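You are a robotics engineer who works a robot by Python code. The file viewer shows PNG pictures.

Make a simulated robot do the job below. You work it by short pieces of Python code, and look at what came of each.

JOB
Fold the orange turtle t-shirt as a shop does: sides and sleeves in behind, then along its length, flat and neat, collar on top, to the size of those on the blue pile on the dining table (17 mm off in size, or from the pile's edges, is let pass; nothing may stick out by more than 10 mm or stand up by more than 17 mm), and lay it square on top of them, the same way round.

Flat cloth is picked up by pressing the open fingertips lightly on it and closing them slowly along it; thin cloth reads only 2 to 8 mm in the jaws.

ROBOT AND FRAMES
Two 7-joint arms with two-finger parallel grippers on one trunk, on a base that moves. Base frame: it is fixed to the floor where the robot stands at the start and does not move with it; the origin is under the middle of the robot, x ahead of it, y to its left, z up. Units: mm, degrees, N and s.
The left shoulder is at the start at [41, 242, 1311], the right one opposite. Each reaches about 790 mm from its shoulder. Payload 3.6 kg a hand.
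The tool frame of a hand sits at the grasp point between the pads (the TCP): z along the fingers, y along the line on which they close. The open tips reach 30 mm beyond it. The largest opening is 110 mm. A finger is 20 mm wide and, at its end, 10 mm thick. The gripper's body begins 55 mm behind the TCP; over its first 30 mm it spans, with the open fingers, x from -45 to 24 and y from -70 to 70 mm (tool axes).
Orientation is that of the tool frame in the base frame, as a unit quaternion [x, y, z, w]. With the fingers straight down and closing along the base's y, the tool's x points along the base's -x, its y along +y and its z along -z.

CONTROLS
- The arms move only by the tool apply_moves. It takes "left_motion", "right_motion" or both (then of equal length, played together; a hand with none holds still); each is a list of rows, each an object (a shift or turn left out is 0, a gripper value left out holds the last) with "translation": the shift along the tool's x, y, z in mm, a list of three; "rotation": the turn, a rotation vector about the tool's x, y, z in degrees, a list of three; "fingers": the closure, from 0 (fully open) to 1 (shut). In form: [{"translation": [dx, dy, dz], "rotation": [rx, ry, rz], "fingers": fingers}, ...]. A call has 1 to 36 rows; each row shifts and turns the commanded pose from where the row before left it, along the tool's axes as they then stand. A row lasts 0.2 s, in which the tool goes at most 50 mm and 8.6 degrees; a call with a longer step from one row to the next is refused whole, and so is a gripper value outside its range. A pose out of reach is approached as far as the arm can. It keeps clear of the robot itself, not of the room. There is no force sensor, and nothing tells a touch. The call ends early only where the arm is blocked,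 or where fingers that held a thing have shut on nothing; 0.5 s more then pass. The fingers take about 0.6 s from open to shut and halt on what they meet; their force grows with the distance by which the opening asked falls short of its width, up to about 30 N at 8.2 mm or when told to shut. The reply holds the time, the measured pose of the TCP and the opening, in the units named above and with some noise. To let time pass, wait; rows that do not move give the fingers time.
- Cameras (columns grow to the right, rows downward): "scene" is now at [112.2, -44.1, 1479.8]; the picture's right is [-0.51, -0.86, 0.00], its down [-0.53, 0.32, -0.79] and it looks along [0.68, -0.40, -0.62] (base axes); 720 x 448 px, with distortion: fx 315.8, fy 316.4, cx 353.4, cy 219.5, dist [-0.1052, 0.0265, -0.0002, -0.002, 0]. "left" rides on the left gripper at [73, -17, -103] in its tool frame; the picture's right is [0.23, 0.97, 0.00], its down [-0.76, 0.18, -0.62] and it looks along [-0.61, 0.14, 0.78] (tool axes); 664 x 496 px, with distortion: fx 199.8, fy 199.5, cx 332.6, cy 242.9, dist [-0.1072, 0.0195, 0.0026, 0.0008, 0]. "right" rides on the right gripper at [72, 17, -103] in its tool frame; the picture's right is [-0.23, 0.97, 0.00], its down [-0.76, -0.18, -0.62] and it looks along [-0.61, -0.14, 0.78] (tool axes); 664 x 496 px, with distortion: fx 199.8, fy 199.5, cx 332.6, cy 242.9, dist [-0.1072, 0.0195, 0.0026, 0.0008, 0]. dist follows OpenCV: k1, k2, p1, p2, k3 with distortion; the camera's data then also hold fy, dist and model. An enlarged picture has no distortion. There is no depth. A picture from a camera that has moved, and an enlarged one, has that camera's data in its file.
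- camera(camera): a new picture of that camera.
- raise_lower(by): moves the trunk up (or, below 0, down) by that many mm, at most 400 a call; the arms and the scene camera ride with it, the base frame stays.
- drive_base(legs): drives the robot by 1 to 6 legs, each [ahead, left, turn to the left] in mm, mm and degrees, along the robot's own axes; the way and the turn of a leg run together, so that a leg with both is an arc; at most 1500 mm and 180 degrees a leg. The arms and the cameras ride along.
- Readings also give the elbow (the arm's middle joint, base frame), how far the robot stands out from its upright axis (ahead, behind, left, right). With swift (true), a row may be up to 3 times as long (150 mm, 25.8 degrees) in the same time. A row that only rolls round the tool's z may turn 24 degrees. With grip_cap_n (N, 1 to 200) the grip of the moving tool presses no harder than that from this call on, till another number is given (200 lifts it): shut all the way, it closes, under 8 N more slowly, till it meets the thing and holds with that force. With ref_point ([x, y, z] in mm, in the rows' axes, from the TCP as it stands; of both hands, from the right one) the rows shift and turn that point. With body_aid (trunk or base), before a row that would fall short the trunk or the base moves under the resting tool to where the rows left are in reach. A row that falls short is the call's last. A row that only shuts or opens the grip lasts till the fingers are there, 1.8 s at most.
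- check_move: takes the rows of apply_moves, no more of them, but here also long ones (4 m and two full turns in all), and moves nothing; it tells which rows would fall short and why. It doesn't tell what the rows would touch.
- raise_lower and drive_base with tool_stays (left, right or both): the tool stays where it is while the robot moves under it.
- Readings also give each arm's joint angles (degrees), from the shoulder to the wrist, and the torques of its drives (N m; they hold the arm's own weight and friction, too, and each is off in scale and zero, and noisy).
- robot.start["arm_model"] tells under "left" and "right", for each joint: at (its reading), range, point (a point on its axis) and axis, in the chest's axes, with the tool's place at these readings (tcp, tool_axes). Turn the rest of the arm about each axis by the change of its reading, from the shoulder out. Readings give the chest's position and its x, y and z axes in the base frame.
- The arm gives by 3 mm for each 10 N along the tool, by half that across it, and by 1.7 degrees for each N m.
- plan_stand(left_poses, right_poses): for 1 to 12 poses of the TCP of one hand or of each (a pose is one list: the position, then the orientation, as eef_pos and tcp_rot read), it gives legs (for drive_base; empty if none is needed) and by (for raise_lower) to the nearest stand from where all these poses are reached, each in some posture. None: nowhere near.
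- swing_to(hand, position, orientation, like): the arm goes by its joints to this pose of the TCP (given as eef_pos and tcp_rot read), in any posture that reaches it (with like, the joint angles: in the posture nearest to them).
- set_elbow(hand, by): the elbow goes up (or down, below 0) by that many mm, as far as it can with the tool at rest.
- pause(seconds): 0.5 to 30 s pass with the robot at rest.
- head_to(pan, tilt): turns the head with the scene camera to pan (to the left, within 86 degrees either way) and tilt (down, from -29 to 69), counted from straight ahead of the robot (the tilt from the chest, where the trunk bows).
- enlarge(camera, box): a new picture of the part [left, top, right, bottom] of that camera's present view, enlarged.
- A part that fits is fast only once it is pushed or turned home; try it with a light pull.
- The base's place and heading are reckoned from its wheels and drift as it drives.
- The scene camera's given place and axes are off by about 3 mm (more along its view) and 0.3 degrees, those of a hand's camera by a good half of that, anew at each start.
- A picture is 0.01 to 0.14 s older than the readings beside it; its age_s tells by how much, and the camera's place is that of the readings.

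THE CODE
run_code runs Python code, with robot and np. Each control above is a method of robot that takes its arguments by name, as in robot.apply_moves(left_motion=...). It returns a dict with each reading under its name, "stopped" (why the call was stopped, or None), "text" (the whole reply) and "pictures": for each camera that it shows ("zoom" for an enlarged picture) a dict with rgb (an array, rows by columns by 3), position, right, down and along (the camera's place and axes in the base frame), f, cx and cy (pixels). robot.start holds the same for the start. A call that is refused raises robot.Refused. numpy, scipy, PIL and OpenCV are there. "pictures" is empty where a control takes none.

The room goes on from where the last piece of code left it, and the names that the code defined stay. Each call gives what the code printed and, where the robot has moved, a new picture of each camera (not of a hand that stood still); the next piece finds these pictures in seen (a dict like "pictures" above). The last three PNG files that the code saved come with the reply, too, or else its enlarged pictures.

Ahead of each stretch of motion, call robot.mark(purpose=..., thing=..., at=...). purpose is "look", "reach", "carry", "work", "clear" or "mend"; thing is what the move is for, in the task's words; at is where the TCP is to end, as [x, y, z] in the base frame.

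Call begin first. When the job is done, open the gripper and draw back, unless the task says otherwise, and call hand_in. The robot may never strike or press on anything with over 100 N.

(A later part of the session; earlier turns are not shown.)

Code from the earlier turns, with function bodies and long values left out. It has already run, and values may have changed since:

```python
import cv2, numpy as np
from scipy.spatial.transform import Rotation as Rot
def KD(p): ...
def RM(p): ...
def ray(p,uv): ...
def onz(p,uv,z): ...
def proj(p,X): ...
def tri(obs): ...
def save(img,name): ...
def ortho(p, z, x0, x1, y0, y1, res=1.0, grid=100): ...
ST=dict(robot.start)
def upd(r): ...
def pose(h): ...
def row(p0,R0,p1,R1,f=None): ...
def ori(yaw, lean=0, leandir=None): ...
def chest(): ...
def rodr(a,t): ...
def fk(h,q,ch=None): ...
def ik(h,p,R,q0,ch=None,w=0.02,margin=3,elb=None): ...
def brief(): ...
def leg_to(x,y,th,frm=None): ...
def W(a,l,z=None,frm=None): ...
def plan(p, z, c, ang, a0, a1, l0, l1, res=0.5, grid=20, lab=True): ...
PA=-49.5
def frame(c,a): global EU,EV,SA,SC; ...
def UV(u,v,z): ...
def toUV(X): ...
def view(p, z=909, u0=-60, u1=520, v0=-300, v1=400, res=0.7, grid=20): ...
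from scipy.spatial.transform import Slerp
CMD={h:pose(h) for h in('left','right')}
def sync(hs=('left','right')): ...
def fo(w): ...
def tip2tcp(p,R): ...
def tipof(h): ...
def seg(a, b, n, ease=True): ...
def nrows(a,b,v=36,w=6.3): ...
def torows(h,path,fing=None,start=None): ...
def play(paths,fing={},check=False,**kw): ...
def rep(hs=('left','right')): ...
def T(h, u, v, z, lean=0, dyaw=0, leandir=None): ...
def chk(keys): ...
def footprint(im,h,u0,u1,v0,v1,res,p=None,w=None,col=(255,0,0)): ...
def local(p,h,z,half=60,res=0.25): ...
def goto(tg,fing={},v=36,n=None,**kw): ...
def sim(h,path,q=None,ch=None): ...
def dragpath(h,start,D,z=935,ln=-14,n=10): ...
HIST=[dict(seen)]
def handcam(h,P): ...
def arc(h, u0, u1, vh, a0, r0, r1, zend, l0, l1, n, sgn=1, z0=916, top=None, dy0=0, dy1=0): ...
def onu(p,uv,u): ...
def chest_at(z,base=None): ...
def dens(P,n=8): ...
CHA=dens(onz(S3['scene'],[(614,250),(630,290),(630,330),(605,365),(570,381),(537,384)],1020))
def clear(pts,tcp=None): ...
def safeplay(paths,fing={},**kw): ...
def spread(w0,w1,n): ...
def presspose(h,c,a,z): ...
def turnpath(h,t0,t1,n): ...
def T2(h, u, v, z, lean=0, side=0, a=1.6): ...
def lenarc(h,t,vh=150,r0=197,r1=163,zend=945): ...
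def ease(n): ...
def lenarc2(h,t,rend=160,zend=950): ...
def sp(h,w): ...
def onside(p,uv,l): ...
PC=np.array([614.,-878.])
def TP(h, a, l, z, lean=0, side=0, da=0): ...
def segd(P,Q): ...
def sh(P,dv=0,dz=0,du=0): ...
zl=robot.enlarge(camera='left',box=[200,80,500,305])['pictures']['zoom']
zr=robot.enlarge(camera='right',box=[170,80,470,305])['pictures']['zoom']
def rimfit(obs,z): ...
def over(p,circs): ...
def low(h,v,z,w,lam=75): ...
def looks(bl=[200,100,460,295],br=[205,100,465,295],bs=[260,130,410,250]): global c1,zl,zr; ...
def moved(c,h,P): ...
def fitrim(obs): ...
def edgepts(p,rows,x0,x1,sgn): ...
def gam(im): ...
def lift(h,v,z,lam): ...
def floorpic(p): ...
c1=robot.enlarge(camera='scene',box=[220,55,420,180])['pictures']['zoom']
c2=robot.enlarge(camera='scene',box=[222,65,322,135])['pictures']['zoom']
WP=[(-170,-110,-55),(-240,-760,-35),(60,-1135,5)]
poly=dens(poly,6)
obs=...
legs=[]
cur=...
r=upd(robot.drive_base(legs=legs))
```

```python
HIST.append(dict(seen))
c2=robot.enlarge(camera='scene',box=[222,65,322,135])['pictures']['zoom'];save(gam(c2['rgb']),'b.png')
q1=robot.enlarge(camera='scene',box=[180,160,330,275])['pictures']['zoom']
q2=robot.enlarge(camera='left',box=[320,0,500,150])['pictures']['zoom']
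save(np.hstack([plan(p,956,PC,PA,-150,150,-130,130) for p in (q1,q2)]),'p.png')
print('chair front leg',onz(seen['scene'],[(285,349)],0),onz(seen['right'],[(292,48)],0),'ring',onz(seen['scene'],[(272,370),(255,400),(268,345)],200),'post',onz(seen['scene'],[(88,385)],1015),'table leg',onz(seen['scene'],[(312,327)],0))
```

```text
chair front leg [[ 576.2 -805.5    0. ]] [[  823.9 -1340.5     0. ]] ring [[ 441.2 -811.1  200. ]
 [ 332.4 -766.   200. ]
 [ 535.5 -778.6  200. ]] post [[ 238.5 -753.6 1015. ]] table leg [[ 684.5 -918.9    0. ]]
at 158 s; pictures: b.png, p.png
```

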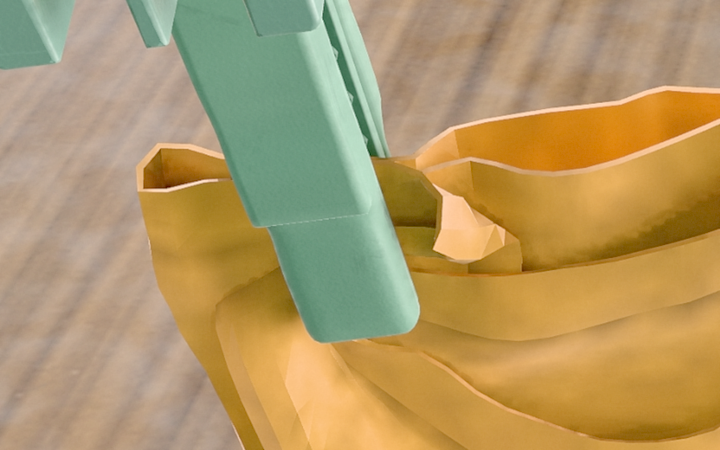

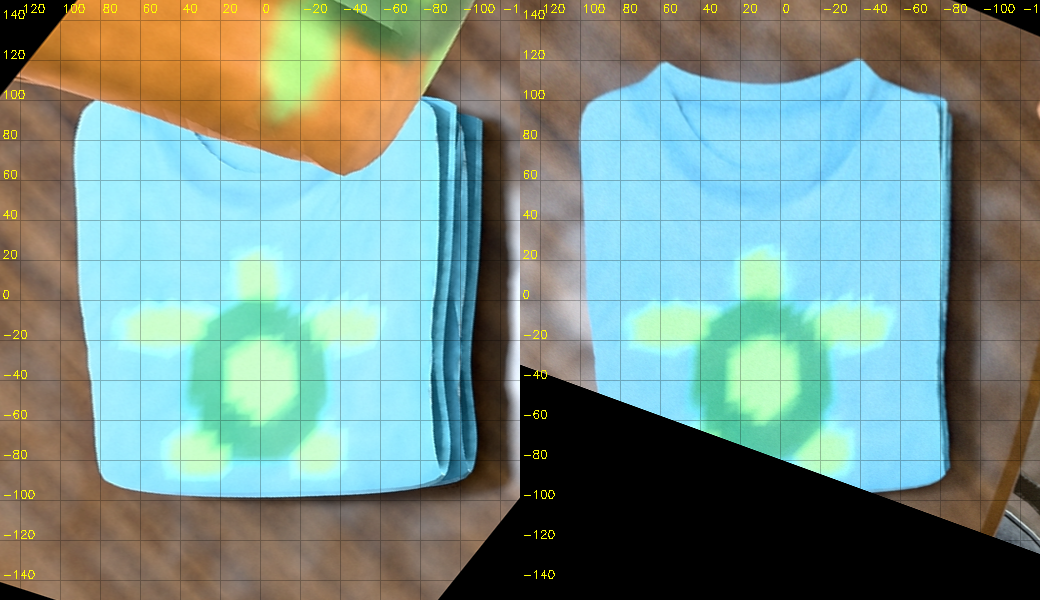

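```python
PC=np.array([614.,-878.])+4*np.array([0.76,0.65]);PA=-48.3
LL={'left':59,'right':-59};AO={'left':-2.5,'right':2.5}
def lay(h,t,lend=28,a_end=80,lstart=10):
    th=np.radians(94-90*t);rr=178*(1-0.03*np.sin(np.pi*t))
    return TP(h,-98+(a_end+98)/178*rr*np.cos(th)+AO[h],LL[h],959+rr*np.sin(th),lstart+(lend-lstart)*min(1,1.6*t),7)
def rel2(P,base):
    x0,y0,t0=ST['robot x, y, heading'];d=Rot.from_euler('z',base[2]-t0,degrees=True)
    return np.array([base[0],base[1],0])+d.apply(P[0]-np.array([x0,y0,0])),d*P[1]
def approach(starts,n=14):
    # both hands turn about their midpoint while it moves to the start of the lay-down
    ends={h:TP(h,-112+AO[h],LL[h],1175,8,7) for h in LL}
    tips0={h:starts[h][0]+starts[h][1].apply([0,0,30]) for h in LL};tips1={h:ends[h][0]+ends[h][1].apply([0,0,30]) for h in LL}
    m0=sum(tips0.values())/2;m1=sum(tips1.values())/2;d0=tips0['left']-m0;d1=tips1['left']-m1
    ang=(np.arctan2(d1[1],d1[0])-np.arctan2(d0[1],d0[0])+np.pi)%(2*np.pi)-np.pi
    out={h:[] for h in LL}
    for t in ease(n):
        d=Rot.from_euler('z',ang*t).apply(d0)*(1+t*(np.linalg.norm(d1)/np.linalg.norm(d0)-1));d[2]=d0[2]*(1-t);m=m0+(m1-m0)*t
        for h,sg in(('left',1),('right',-1)):
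            R=Slerp([0,1],Rot.concatenate([starts[h][1],ends[h][1]]))(min(t,1));out[h].append((tip2tcp(m+sg*d,R),R))
    return out
for base,z in (((235,-1105,10),1334),((255,-1110,8),1334),((270,-1120,10),1334),((270,-1120,15),1334)):
  for lend in (25,35):
    ch=chest_at(z,base);ap=approach({h:rel2(CMD[h],base) for h in LL},6);res={}
    for h in LL: res[h]=sim(h,ap[h]+[lay(h,t,lend) for t in np.linspace(0,1,6)]+[TP(h,125,LL[h],980,0,7)],None,ch)
    print(base,lend,'err',[round(max(o[1] for o in res[h]),1) for h in LL],'gap',round(min(segd(a[2],b[2]) for a,b in zip(res['left'],res['right']))))
    for h in LL:
        Q=np.array([o[0] for o in res[h]]);print('   ',h,Q.min(0).round(),Q.max(0).round())
```

```text
(235, -1105, 10) 25 err [np.float64(0.1), np.float64(0.3)] gap 154
    left [  77.   -4.  -98.   30.  115. -135.  -73.] [117.  54. -88. 105. 150. -99.   8.]
    right [  80.  -20. -113.   79.  103. -102.   25.] [122.  20. -95.  98. 143. -61.  89.]
(235, -1105, 10) 35 err [np.float64(31.8), np.float64(0.3)] gap 121
    left [  77.  -15. -111.    5.  137. -144.  -97.] [ 117.   54.  -89.  105.  155. -107.    8.]
    right [  73.  -20. -110.   79.  102. -102.   25.] [122.  20. -95.  98. 143. -61.  89.]
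(255, -1110, 8) 25 err [np.float64(0.1), np.float64(12.3)] gap 158
    left [  75.    8.  -99.   51.  113. -132.  -67.] [ 117.   61.  -85.  111.  151. -101.    8.]
    right [  68.  -20. -103.   83.   97. -102.   25.] [123.  20. -87.  98. 143. -75.  97.]
(255, -1110, 8) 35 err [np.float64(0.2), np.float64(12.3)] gap 155
    left [  77.   -5. -107.   27.  115. -140.  -68.] [117.  61. -89. 111. 155. -98.   8.]
    right [  62.  -20. -103.   83.   97. -102.   25.] [123.  20. -82.  98. 143. -73.  97.]
(270, -1120, 10) 25 err [np.float64(0.1), np.float64(14.7)] gap 158
    left [  74.    9.  -99.   55.  112. -132.  -66.] [ 117.   61.  -85.  112.  151. -101.    8.]
    right [  68.  -20. -103.   84.   97. -102.   26.] [124.  20. -88.  99. 143. -73. 100.]
(270, -1120, 10) 35 err [np.float64(0.1), np.float64(14.7)] gap 158
    left [  76.   -2. -107.   36.  114. -139.  -67.] [117.  61. -88. 112. 154. -99.   8.]
    right [  62.  -20. -103.   84.   96. -102.   26.] [124.  20. -83.  99. 143. -71. 100.]
(270, -1120, 15) 25 err [np.float64(0.1), np.float64(0.2)] gap 158
    left [  75.   -1.  -98.   43.  113. -134.  -70.] [ 117.   53.  -86.  107.  150. -102.    7.]
    right [  85.  -20. -120.   82.  101. -102.   26.] [124.  21. -95. 103. 143. -52.  95.]
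(270, -1120, 15) 35 err [np.float64(41.4), np.float64(0.2)] gap 117
    left [  76.  -18. -110.    5.  136. -142.  -97.] [ 117.   53.  -89.  107.  154. -108.    7.]
    right [  77.  -20. -118.   82.  100. -102.   26.] [124.  23. -95. 103. 143. -50.  95.]
at 158 s; pictures: none, as the robot has not moved
```

```python
BASE3=(260,-1112,11)
robot.mark(purpose='carry',thing='folded orange t-shirt',at=W(440,58,1310,BASE3).tolist())
r=upd(robot.drive_base(legs=[leg_to(*BASE3)]));print(r['stopped'],ST['robot x, y, heading'])
r=upd(robot.head_to(pan=15,tilt=56));sync();rep();print(ST['chest position'])
HIST.append(dict(seen))
```

```text
None [263.7, -1113.0, 11.2]
left tip uv [-195.5 -187.6 1280.6] err [0. 0. 0.] 0.0 w 5.6 tq [14.53, -0.65, 5.41, -2.52, -0.2, 0.09, 0.15] q [ 120.   25.  -94.   97.  145. -106.   15.] elb [-187.1  126.7 1467. ]
right tip uv [-247.  -293.8 1281.1] err [0. 0. 0.] 0.0 w 6.1 tq [12.58, 0.5, 6.22, -2.05, -0.11, -0.11, -0.1] q [ 119.   24.  -94.   96.  144. -106.   17.] elb [-496.2 -486.4 1465. ]
[281.6, -1109.6, 1334.2]
at 163 s; pictures: scene, right, left
```

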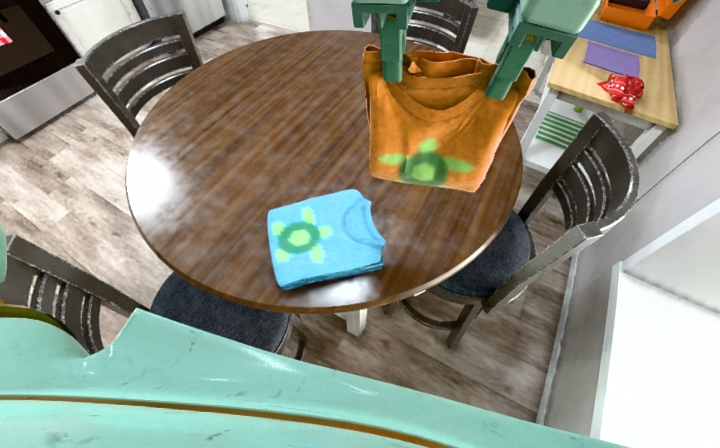

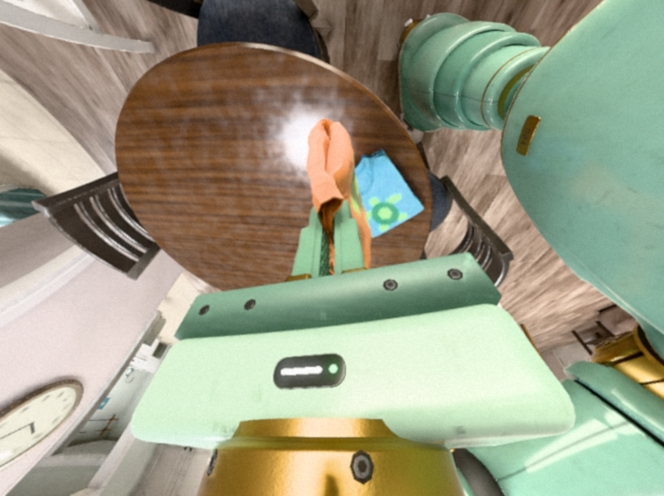

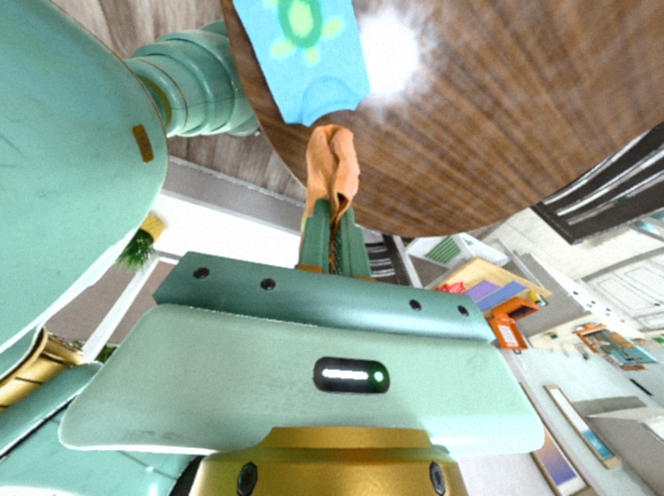

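```python
q1=robot.enlarge(camera='scene',box=[245,175,405,300])['pictures']['zoom']
q2=robot.enlarge(camera='left',box=[220,0,400,140])['pictures']['zoom']
q3=robot.enlarge(camera='right',box=[335,135,445,250])['pictures']['zoom']
q4=robot.enlarge(camera='scene',box=[345,30,555,205])['pictures']['zoom']
PB={'scene':q1,'left':q2,'right':q3}
save(np.hstack([plan(p,956,PC,PA,-150,150,-130,130) for p in (q1,q2,q3)]),'p.png');save(q4['rgb'],'b.png')
```

```text
at 163 s; pictures: p.png, b.png
```

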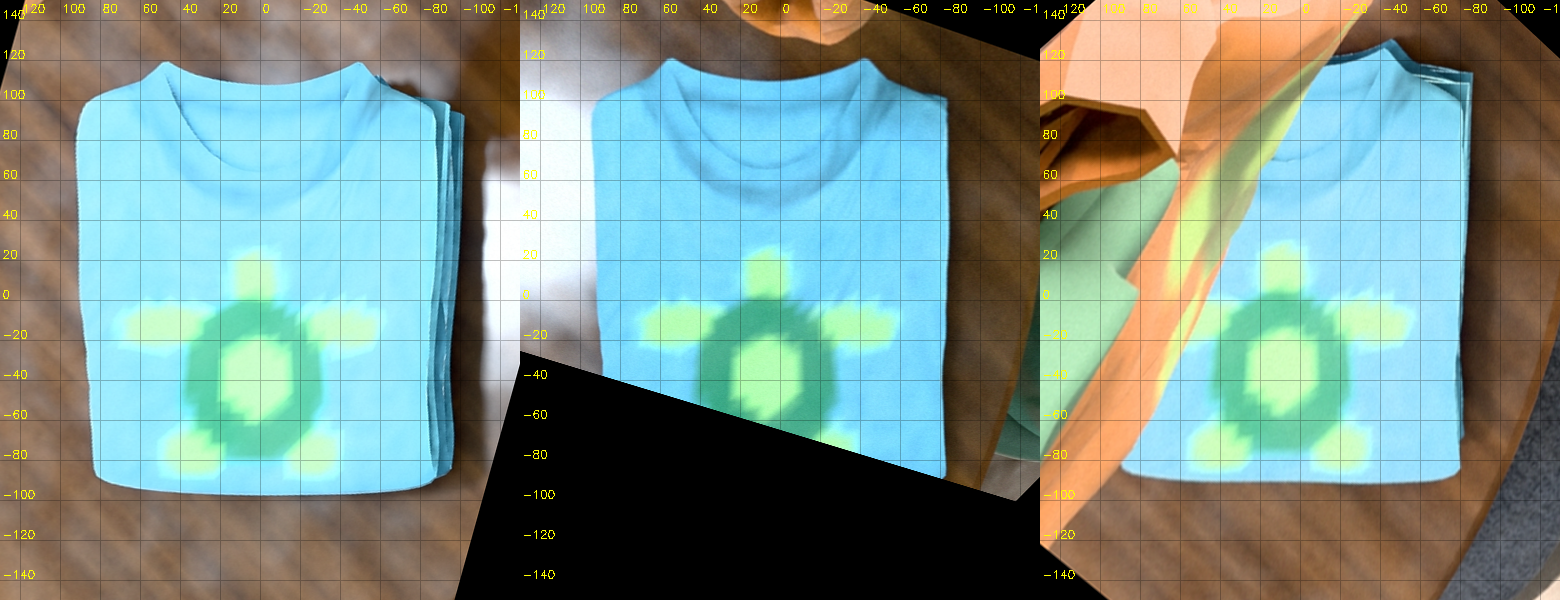

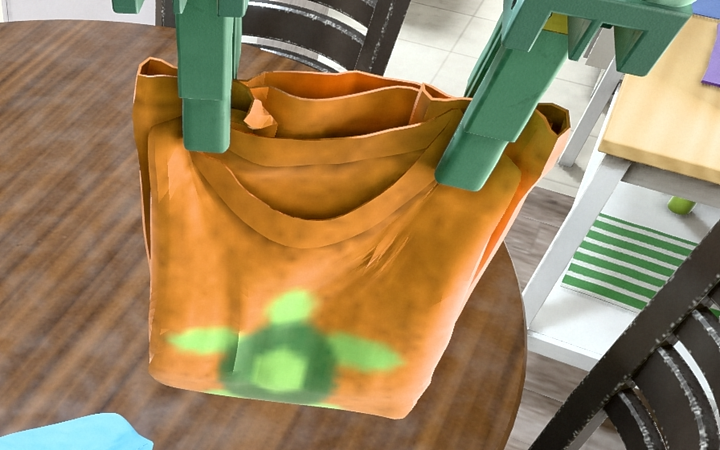

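```python
tl,tr=tipof('left'),tipof('right');mid=(tl+tr)/2;e=(tl-tr);e[2]=0;e/=np.linalg.norm(e);nrm=np.array([e[1],-e[0],0]);print(np.linalg.norm(tl-tr),nrm)
def vplane(p,off,res=0.4):
    Z,L=np.meshgrid(np.arange(50,-230,-res),np.arange(120,-120,-res),indexing='ij')
    X=mid+off*nrm+L.reshape(-1,1)*e+Z.reshape(-1,1)*np.array([0,0,1.])
    uv=proj(p,X).astype(np.float32).reshape(Z.shape+(2,));im=gam(cv2.remap(np.ascontiguousarray(p['rgb']),uv[...,0],uv[...,1],cv2.INTER_CUBIC));ov=im.copy()
    for z in range(40,-230,-20): v=int((50-z)/res);cv2.line(ov,(0,v),(600,v),(0,0,0),1);cv2.putText(im,str(z),(2,v-2),0,0.4,(0,0,255),1)
    for l in range(100,-120,-20): u=int((120-l)/res);cv2.line(ov,(u,0),(u,700),(0,0,0),1);cv2.putText(im,str(l),(u+2,12),0,0.4,(0,0,255),1)
    return cv2.addWeighted(im,0.75,ov,0.25,0)
save(np.hstack([vplane(q4,0),vplane(q4,-12)]),'a.png')
s=seen['scene'] if 'scene' in seen else HIST[-1]['scene']
for nm,o in (('botL',[(q4,(155,380)),(HIST[-1]['left'],(330,126))]),('botR',[(q4,(402,418)),(HIST[-1]['right'],(328,120))])):
    X,er=tri(o);d=X-mid;print(nm,round(d@e),round(d@nrm),round(d[2]),er)
```

```text
118.01667504914415 [1.  0.2 0. ]
botL 73 -184 7 [29.5, 29.5]
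botR -84 -180 -19 [56.0, 56.0]
at 163 s; pictures: a.png
```

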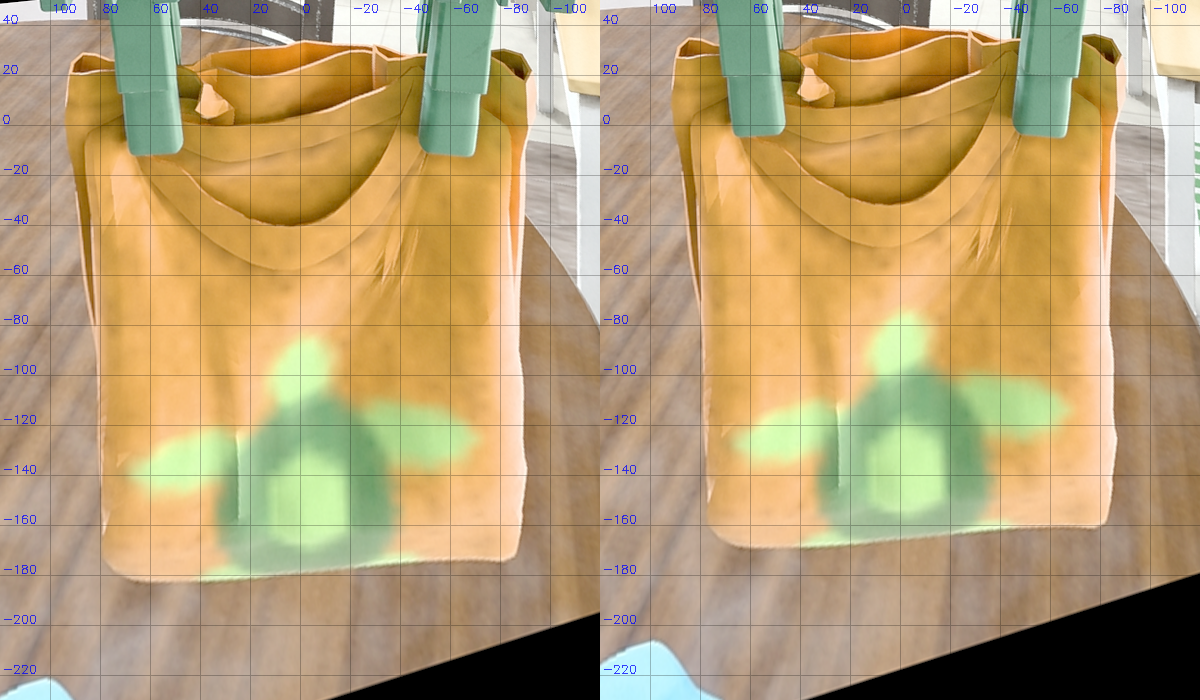

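```python
PC=PC+5*np.array([-np.sin(np.radians(PA)),np.cos(np.radians(PA))])
LL={'left':60,'right':-58};AO={'left':0,'right':0}
def toP(X):
    t=np.radians(PA);X=np.atleast_2d(X)-np.r_[PC,0];return np.c_[X[:,0]*np.cos(t)+X[:,1]*np.sin(t),-X[:,0]*np.sin(t)+X[:,1]*np.cos(t),X[:,2]]
def repP():
    for h in LL: print(h,'tip a,l,z',toP(tipof(h))[0],'err',pose(h)[0]-CMD[h][0],'w',ST[h+'_width'],'q',np.round(ST[h+'_joint angles']),'tq',ST[h+'_joint torques'][:4])
def lay(h,t,lend=30,lstart=15,zend=974):
    the=np.degrees(np.arcsin((zend-958)/172));th=np.radians(95-(95-the)*t);rr=172*(1-0.025*np.sin(np.pi*t))
    return TP(h,-96+rr*np.cos(th),LL[h],958+rr*np.sin(th),lstart+(lend-lstart)*min(1,1.6*t),7)
def approach(starts,n=14):
    ends={h:TP(h,-113,LL[h],1165,15,7) for h in LL}
    tips0={h:starts[h][0]+starts[h][1].apply([0,0,30]) for h in LL};tips1={h:ends[h][0]+ends[h][1].apply([0,0,30]) for h in LL}
    m0=sum(tips0.values())/2;m1=sum(tips1.values())/2;d0=tips0['left']-m0;d1=tips1['left']-m1
    ang=(np.arctan2(d1[1],d1[0])-np.arctan2(d0[1],d0[0])+np.pi)%(2*np.pi)-np.pi
    out={h:[] for h in LL}
    for t in ease(n):
        d=Rot.from_euler('z',ang*t).apply(d0)*(1+t*(np.linalg.norm(d1)/np.linalg.norm(d0)-1));d[2]=d0[2]*(1-t);m=m0+(m1-m0)*t
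        for h,sg in(('left',1),('right',-1)):
            R=Slerp([0,1],Rot.concatenate([starts[h][1],ends[h][1]]))(min(t,1));out[h].append((tip2tcp(m+sg*d,R),R))
    return out
ap=approach(CMD,16)
full={h:ap[h]+[lay(h,t) for t in np.linspace(0,1,12)]+[TP(h,130,LL[h],985,0,7)] for h in LL}
t=play(full,check=True);print(t)
for h in LL:
    o=sim(h,full[h]);Q=np.array([x[0] for x in o]);print(h,Q.min(0).round(),Q.max(0).round(),round(max(x[1] for x in o),1))
```

```text
every row is in reach
left [  75.   -0. -102.   39.  113. -138.  -68.] [ 119.   53.  -84.  106.  153. -103.   13.] 0.1
right [  82.  -20. -120.   82.  104. -105.   19.] [120.  22. -94.  98. 144. -51.  87.] 0.1
at 163 s; pictures: scene
```

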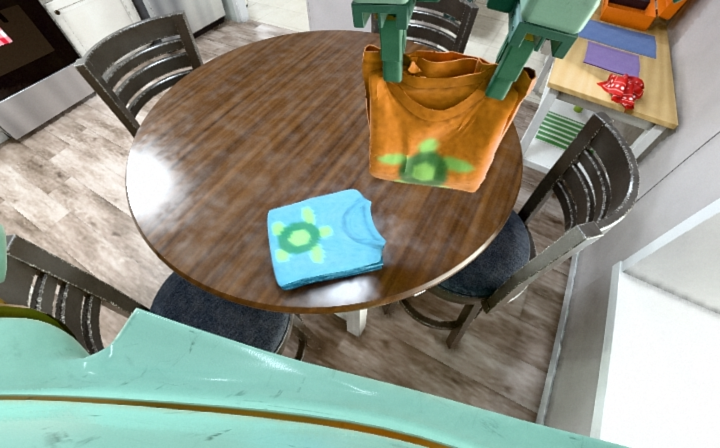

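```python
robot.mark(purpose='carry',thing='folded orange t-shirt, onto the blue pile',at=lay('left',1)[0].tolist())
r=safeplay(ap);repP()
looks([220,40,440,205],[225,40,445,205],[180,120,420,320])
```

```text
left tip a,l,z [-113.1   60.2 1164.9] err [ 0.1  0.2 -0.1] w 5.6 q [ 102.   53.  -95.  106.  153. -136.  -44.] tq [13.34, -2.88, 6.14, -1.24]
right tip a,l,z [-113.5  -57.8 1164.8] err [-0.3  0.5 -0.2] w 6.1 q [ 116.  -20. -102.   82.  134.  -68.   85.] tq [9.94, 4.31, 5.97, -1.87]
at 168 s; pictures: scene, right, left, a.png, b.png
```

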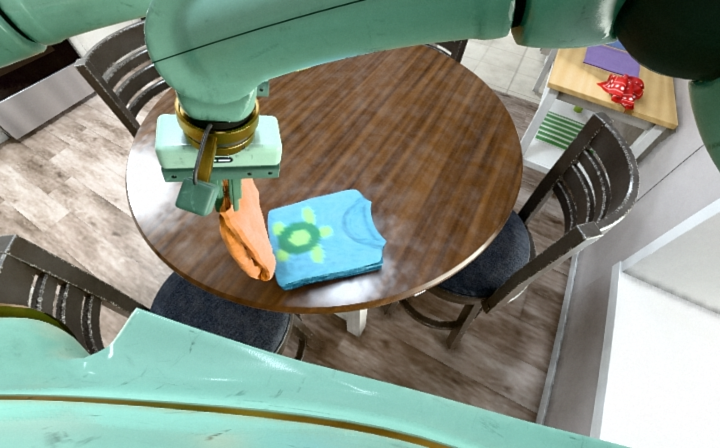

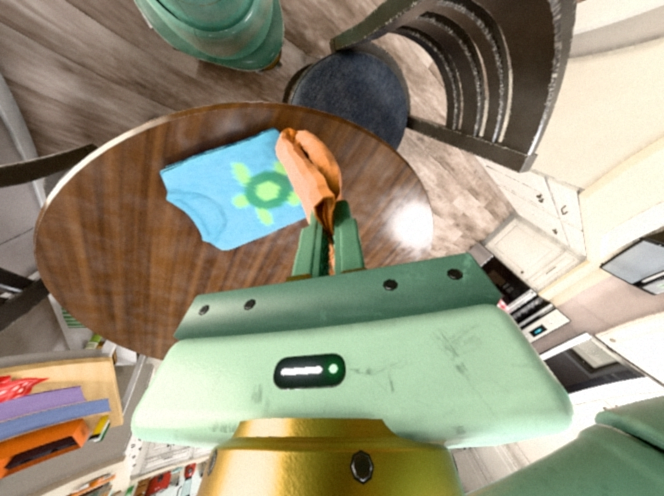

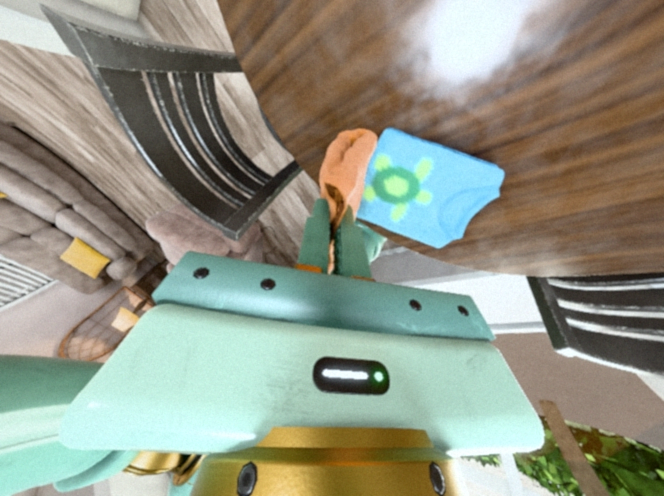

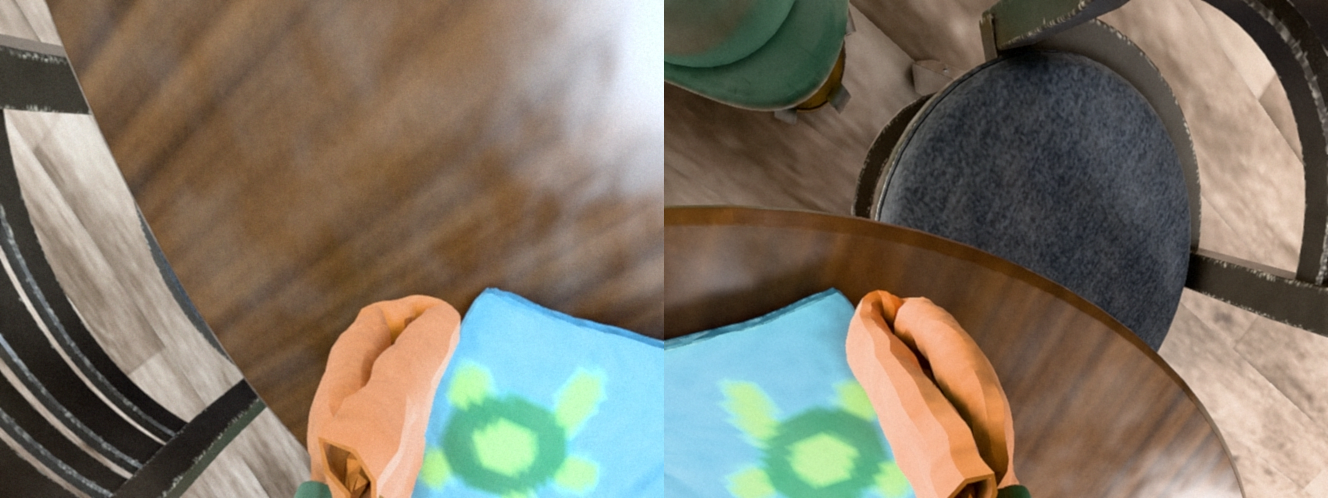

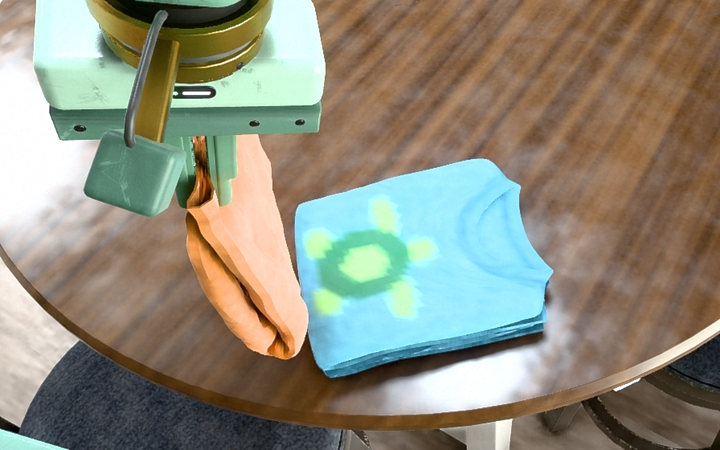

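```python
X,er=tri([(c1,(284,356)),(zr,(216,294))]);print(toP(X),er)
paths={h:seg(CMD[h],lay(h,0),2,False)+[lay(h,0.8*t) for t in ease(13)] for h in LL}
r=safeplay(paths);repP()
looks([200,60,520,300],[145,60,465,300],[200,150,440,320])
```

```text
[[-112.9  -79.6  973.2]] [2.0, 2.0]
left tip a,l,z [  59.4   60.  1025.2] err [-0.3  0.2  0.3] w 5.6 q [  85.    7. -100.   54.  142. -136.  -49.] tq [18.89, -1.26, 4.31, -0.47]
right tip a,l,z [  59.5  -57.8 1025.4] err [0.2 0.4 0.5] w 5.9 q [  90.   13. -108.   95.  117.  -52.   58.] tq [13.39, -0.33, 6.65, 0.52]
at 175 s; pictures: scene, right, left, a.png, b.png
```

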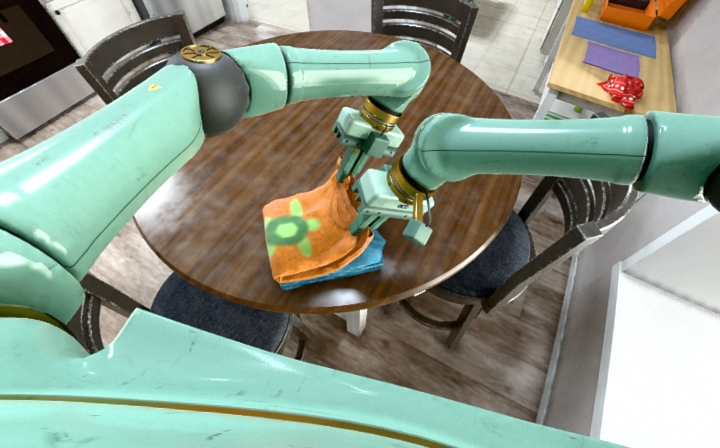

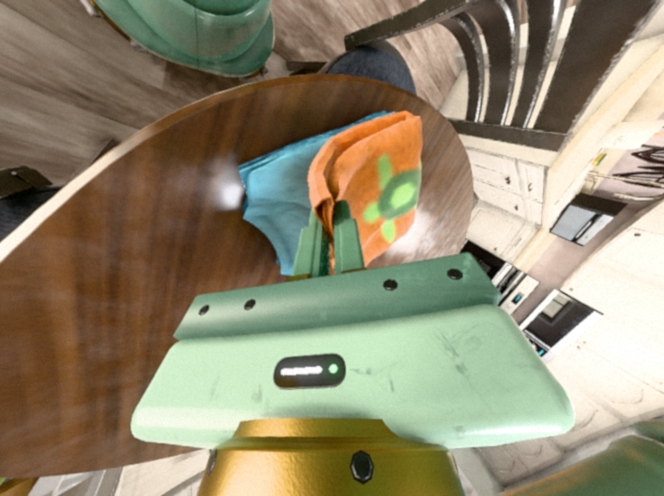

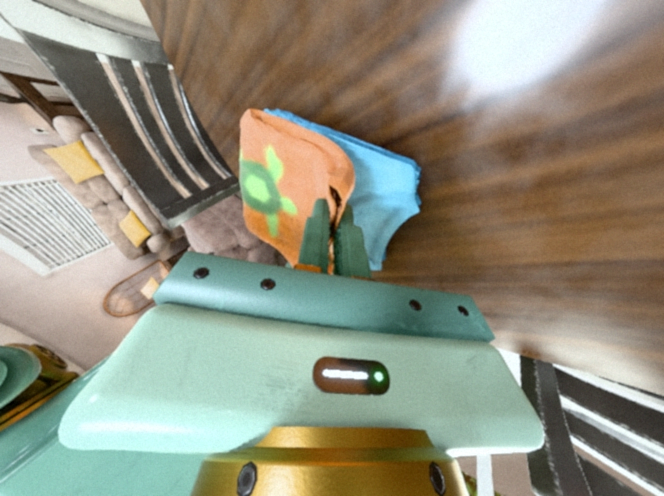

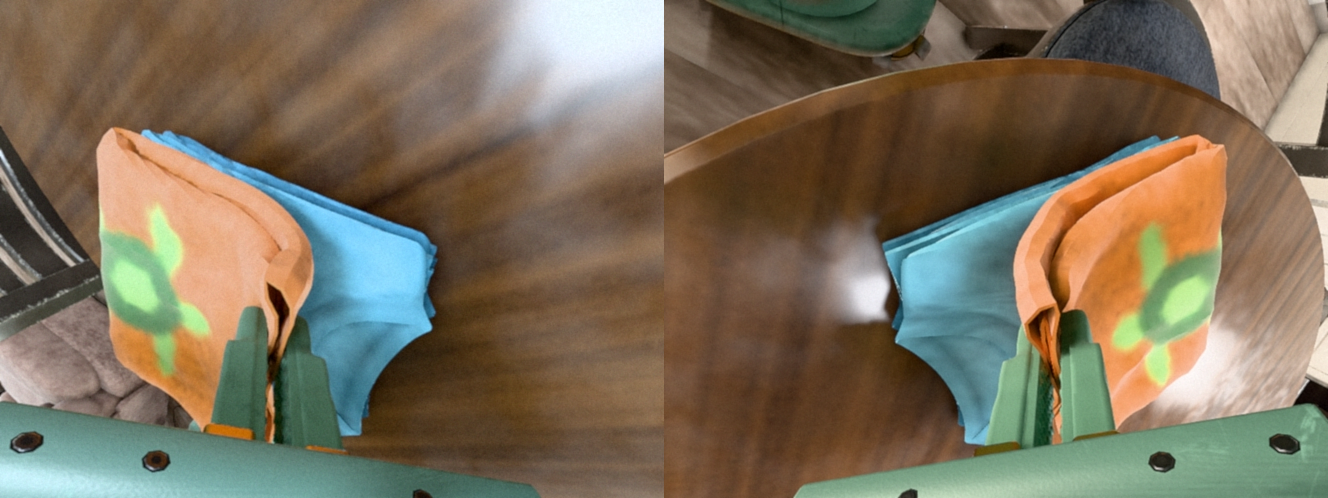

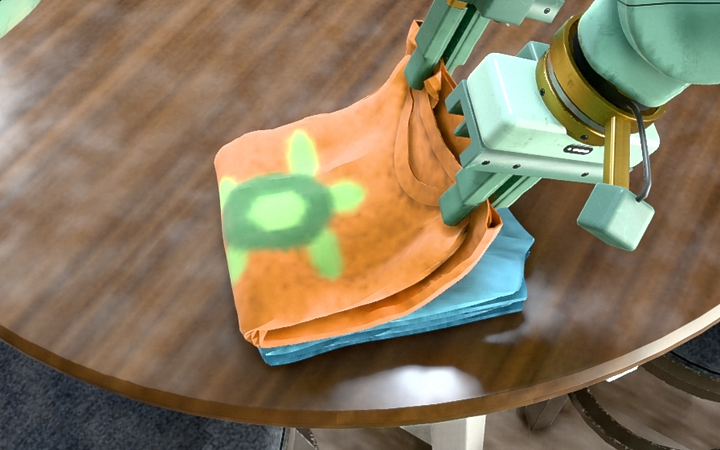

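```python
HIST.append(dict(seen))
for nm,o in (('cornerL',[(c1,(216,155)),(zl,(98,148))]),('cornerR',[(c1,(244,335)),(zr,(561,148))]),('turtle',[(c1,(276,210)),(zl,(137,285)),(zr,(518,297))]),('flipL',[(c1,(298,131)),(zl,(156,204)),(zr,(496,385))]),('flipR',[(c1,(335,279)),(zl,(168,375)),(zr,(489,224))])):
    X,er=tri(o);print(nm,toP(X),er)
save(np.hstack([plan(p,975,PC,PA,-150,150,-130,130) for p in (c1,zl,zr)]),'p.png')
```

```text
cornerL [[-97.9  72.6 975.2]] [1.8, 1.8]
cornerR [[-96.5 -75.7 969.3]] [3.8, 3.8]
turtle [[-58.2   4.5 983.5]] [1.4, 4.2, 4.8]
flipL [[-31.   68.  990.3]] [2.6, 6.3, 6.4]
flipR [[-28.6 -60.8 986.2]] [2.9, 2.4, 3.3]
at 175 s; pictures: p.png
```

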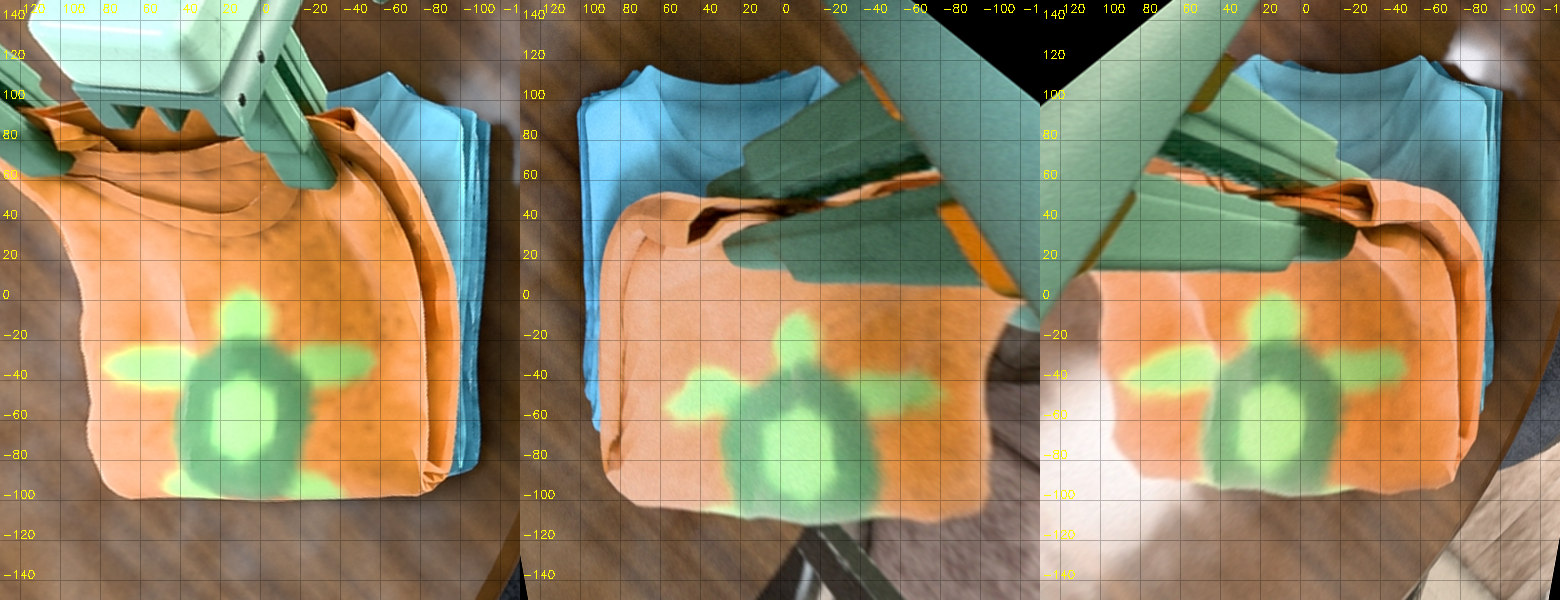

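```python
def lay2(h,t,lend=30,lstart=19,zend=978):
    the=np.degrees(np.arcsin((zend-958)/180));th=np.radians(94-(94-the)*t);rr=172+8*t**3-7*np.sin(np.pi*t)
    return TP(h,-106+rr*np.cos(th),LL[h],958+rr*np.sin(th),lstart+(lend-lstart)*min(1,1.6*t),7)
back={h:[TP(h,a,LL[h],z,ln,7) for a,z,ln in ((50,1038,30),(30,1063,29),(2,1092,27),(-30,1120,25),(-62,1143,22),(-92,1158,20),(-112,1160,19),(-120,1150,19),(-120,1138,19))] for h in LL}
paths={h:back[h]+[lay2(h,0.8*t) for t in ease(13)] for h in LL}
robot.mark(purpose='mend',thing='folded orange t-shirt, laid 10 mm too far',at=paths['left'][-1][0].tolist())
r=safeplay(paths);repP()
looks([200,60,520,300],[145,60,465,300],[200,150,440,320])
save(np.hstack([plan(p,975,PC,PA,-150,150,-130,130) for p in (c1,zl,zr)]),'p.png')
```

```text
left tip a,l,z [  51.    60.6 1027.9] err [0.2 0.6 0.2] w 5.6 q [  86.    9. -103.   58.  143. -133.  -50.] tq [18.79, -0.75, 4.33, -0.16]
right tip a,l,z [  50.5  -57.9 1027.1] err [-0.4  0.6 -0.7] w 5.9 q [  91.   12. -110.   95.  116.  -50.   58.] tq [13.15, -0.18, 6.42, 0.31]
at 180 s; pictures: scene, right, left, a.png, b.png, p.png
```

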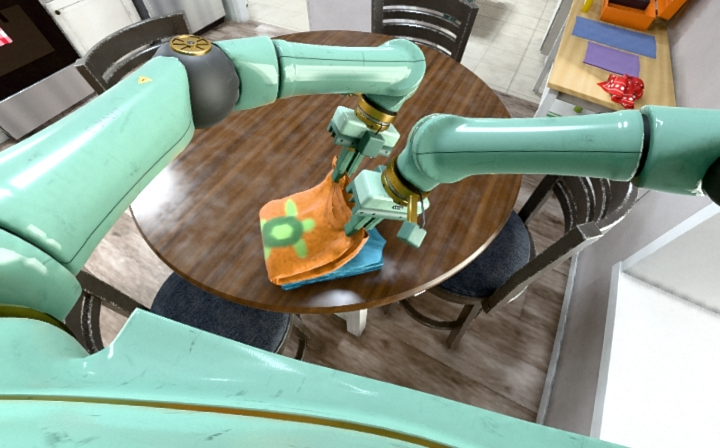

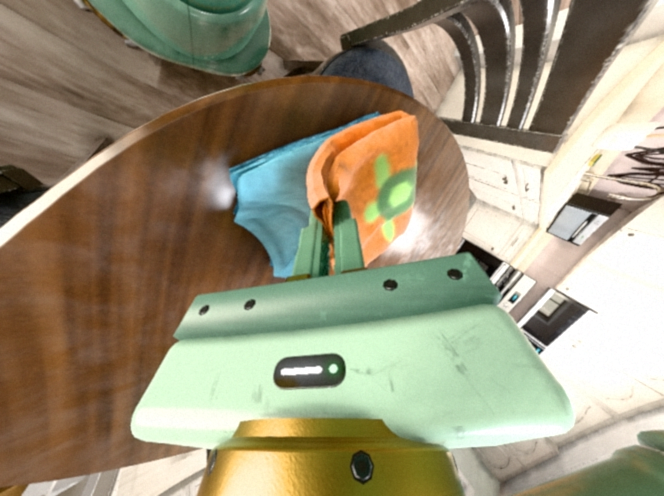

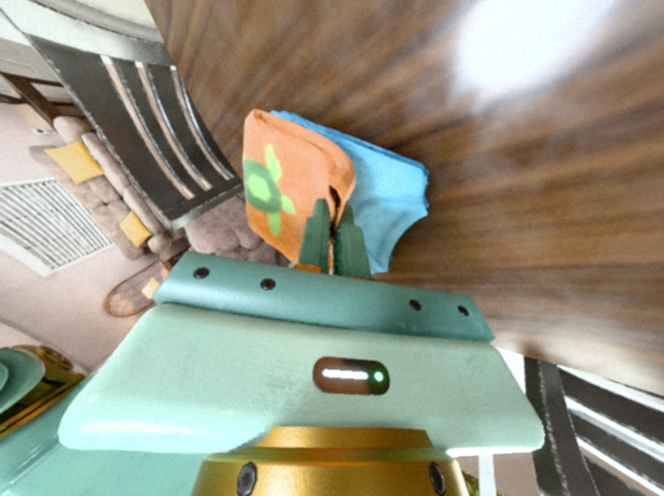

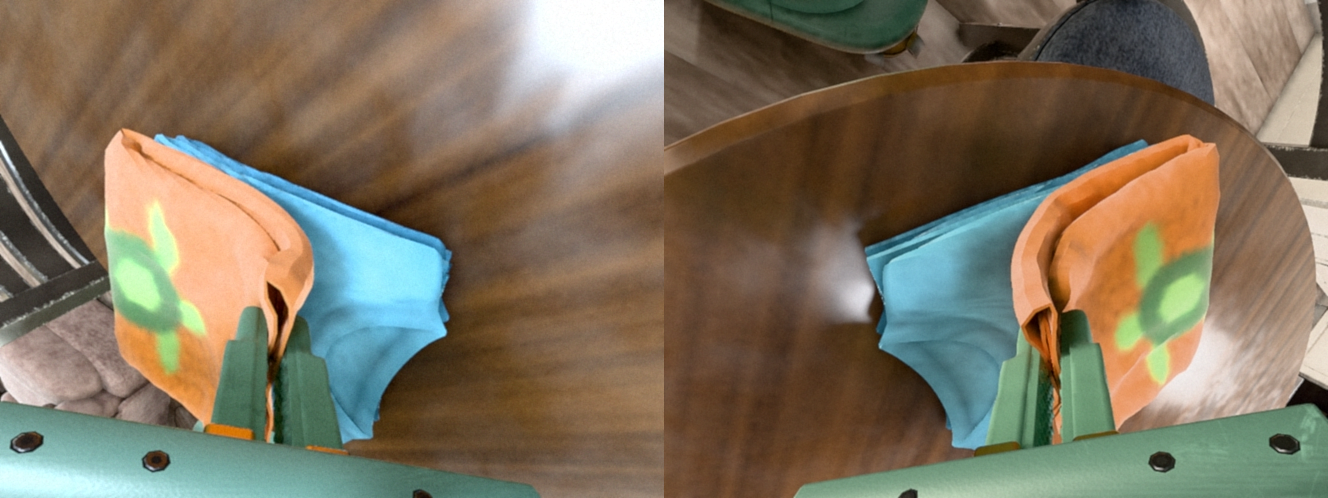

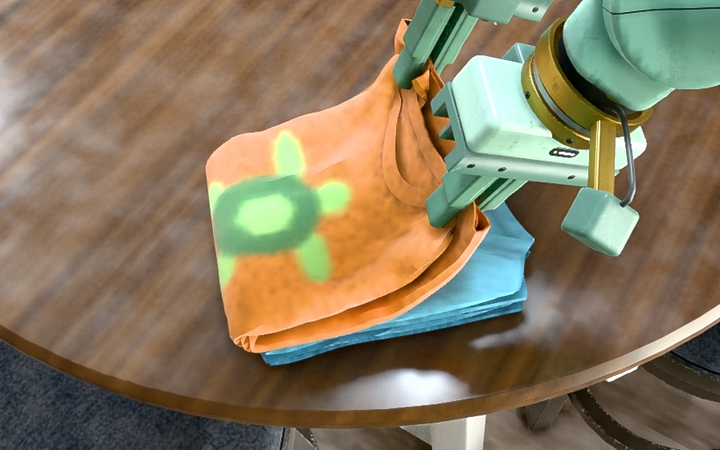

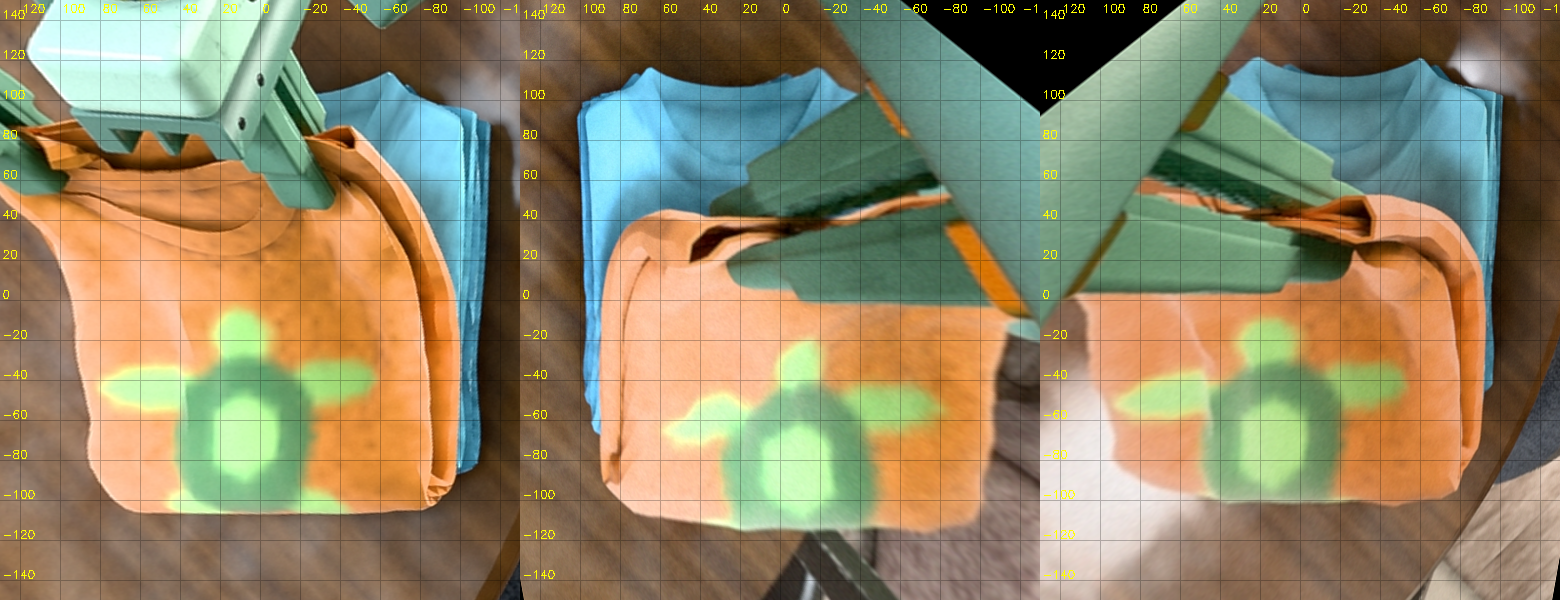

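```python
paths={h:[TP(h,a,LL[h],z,ln,7) for a,z,ln in ((58,1018,30),(65,1005,31),(70,993,32),(74,983,32),(75,977,32))] for h in LL}
robot.mark(purpose='carry',thing='folded orange t-shirt, onto the blue pile',at=paths['left'][-1][0].tolist())
r=safeplay(paths);repP()
looks([200,60,520,300],[145,60,465,300],[220,150,440,310])
save(np.hstack([plan(p,975,PC,PA,-150,150,-130,130) for p in (c1,zl,zr)]),'p.png')
```

```text
left tip a,l,z [ 75.   60.9 977. ] err [0.5 0.6 0.1] w 5.6 q [  78.   -3. -102.   35.  134. -131.  -60.] tq [18.39, -1.75, 2.33, -0.03]
right tip a,l,z [ 74.4 -58.  977.2] err [-0.5  0.4  0.2] w 6.1 q [  83.   15. -110.   90.  115.  -48.   50.] tq [12.71, -0.71, 6.07, 0.74]
at 183 s; pictures: scene, right, left, a.png, b.png, p.png
```

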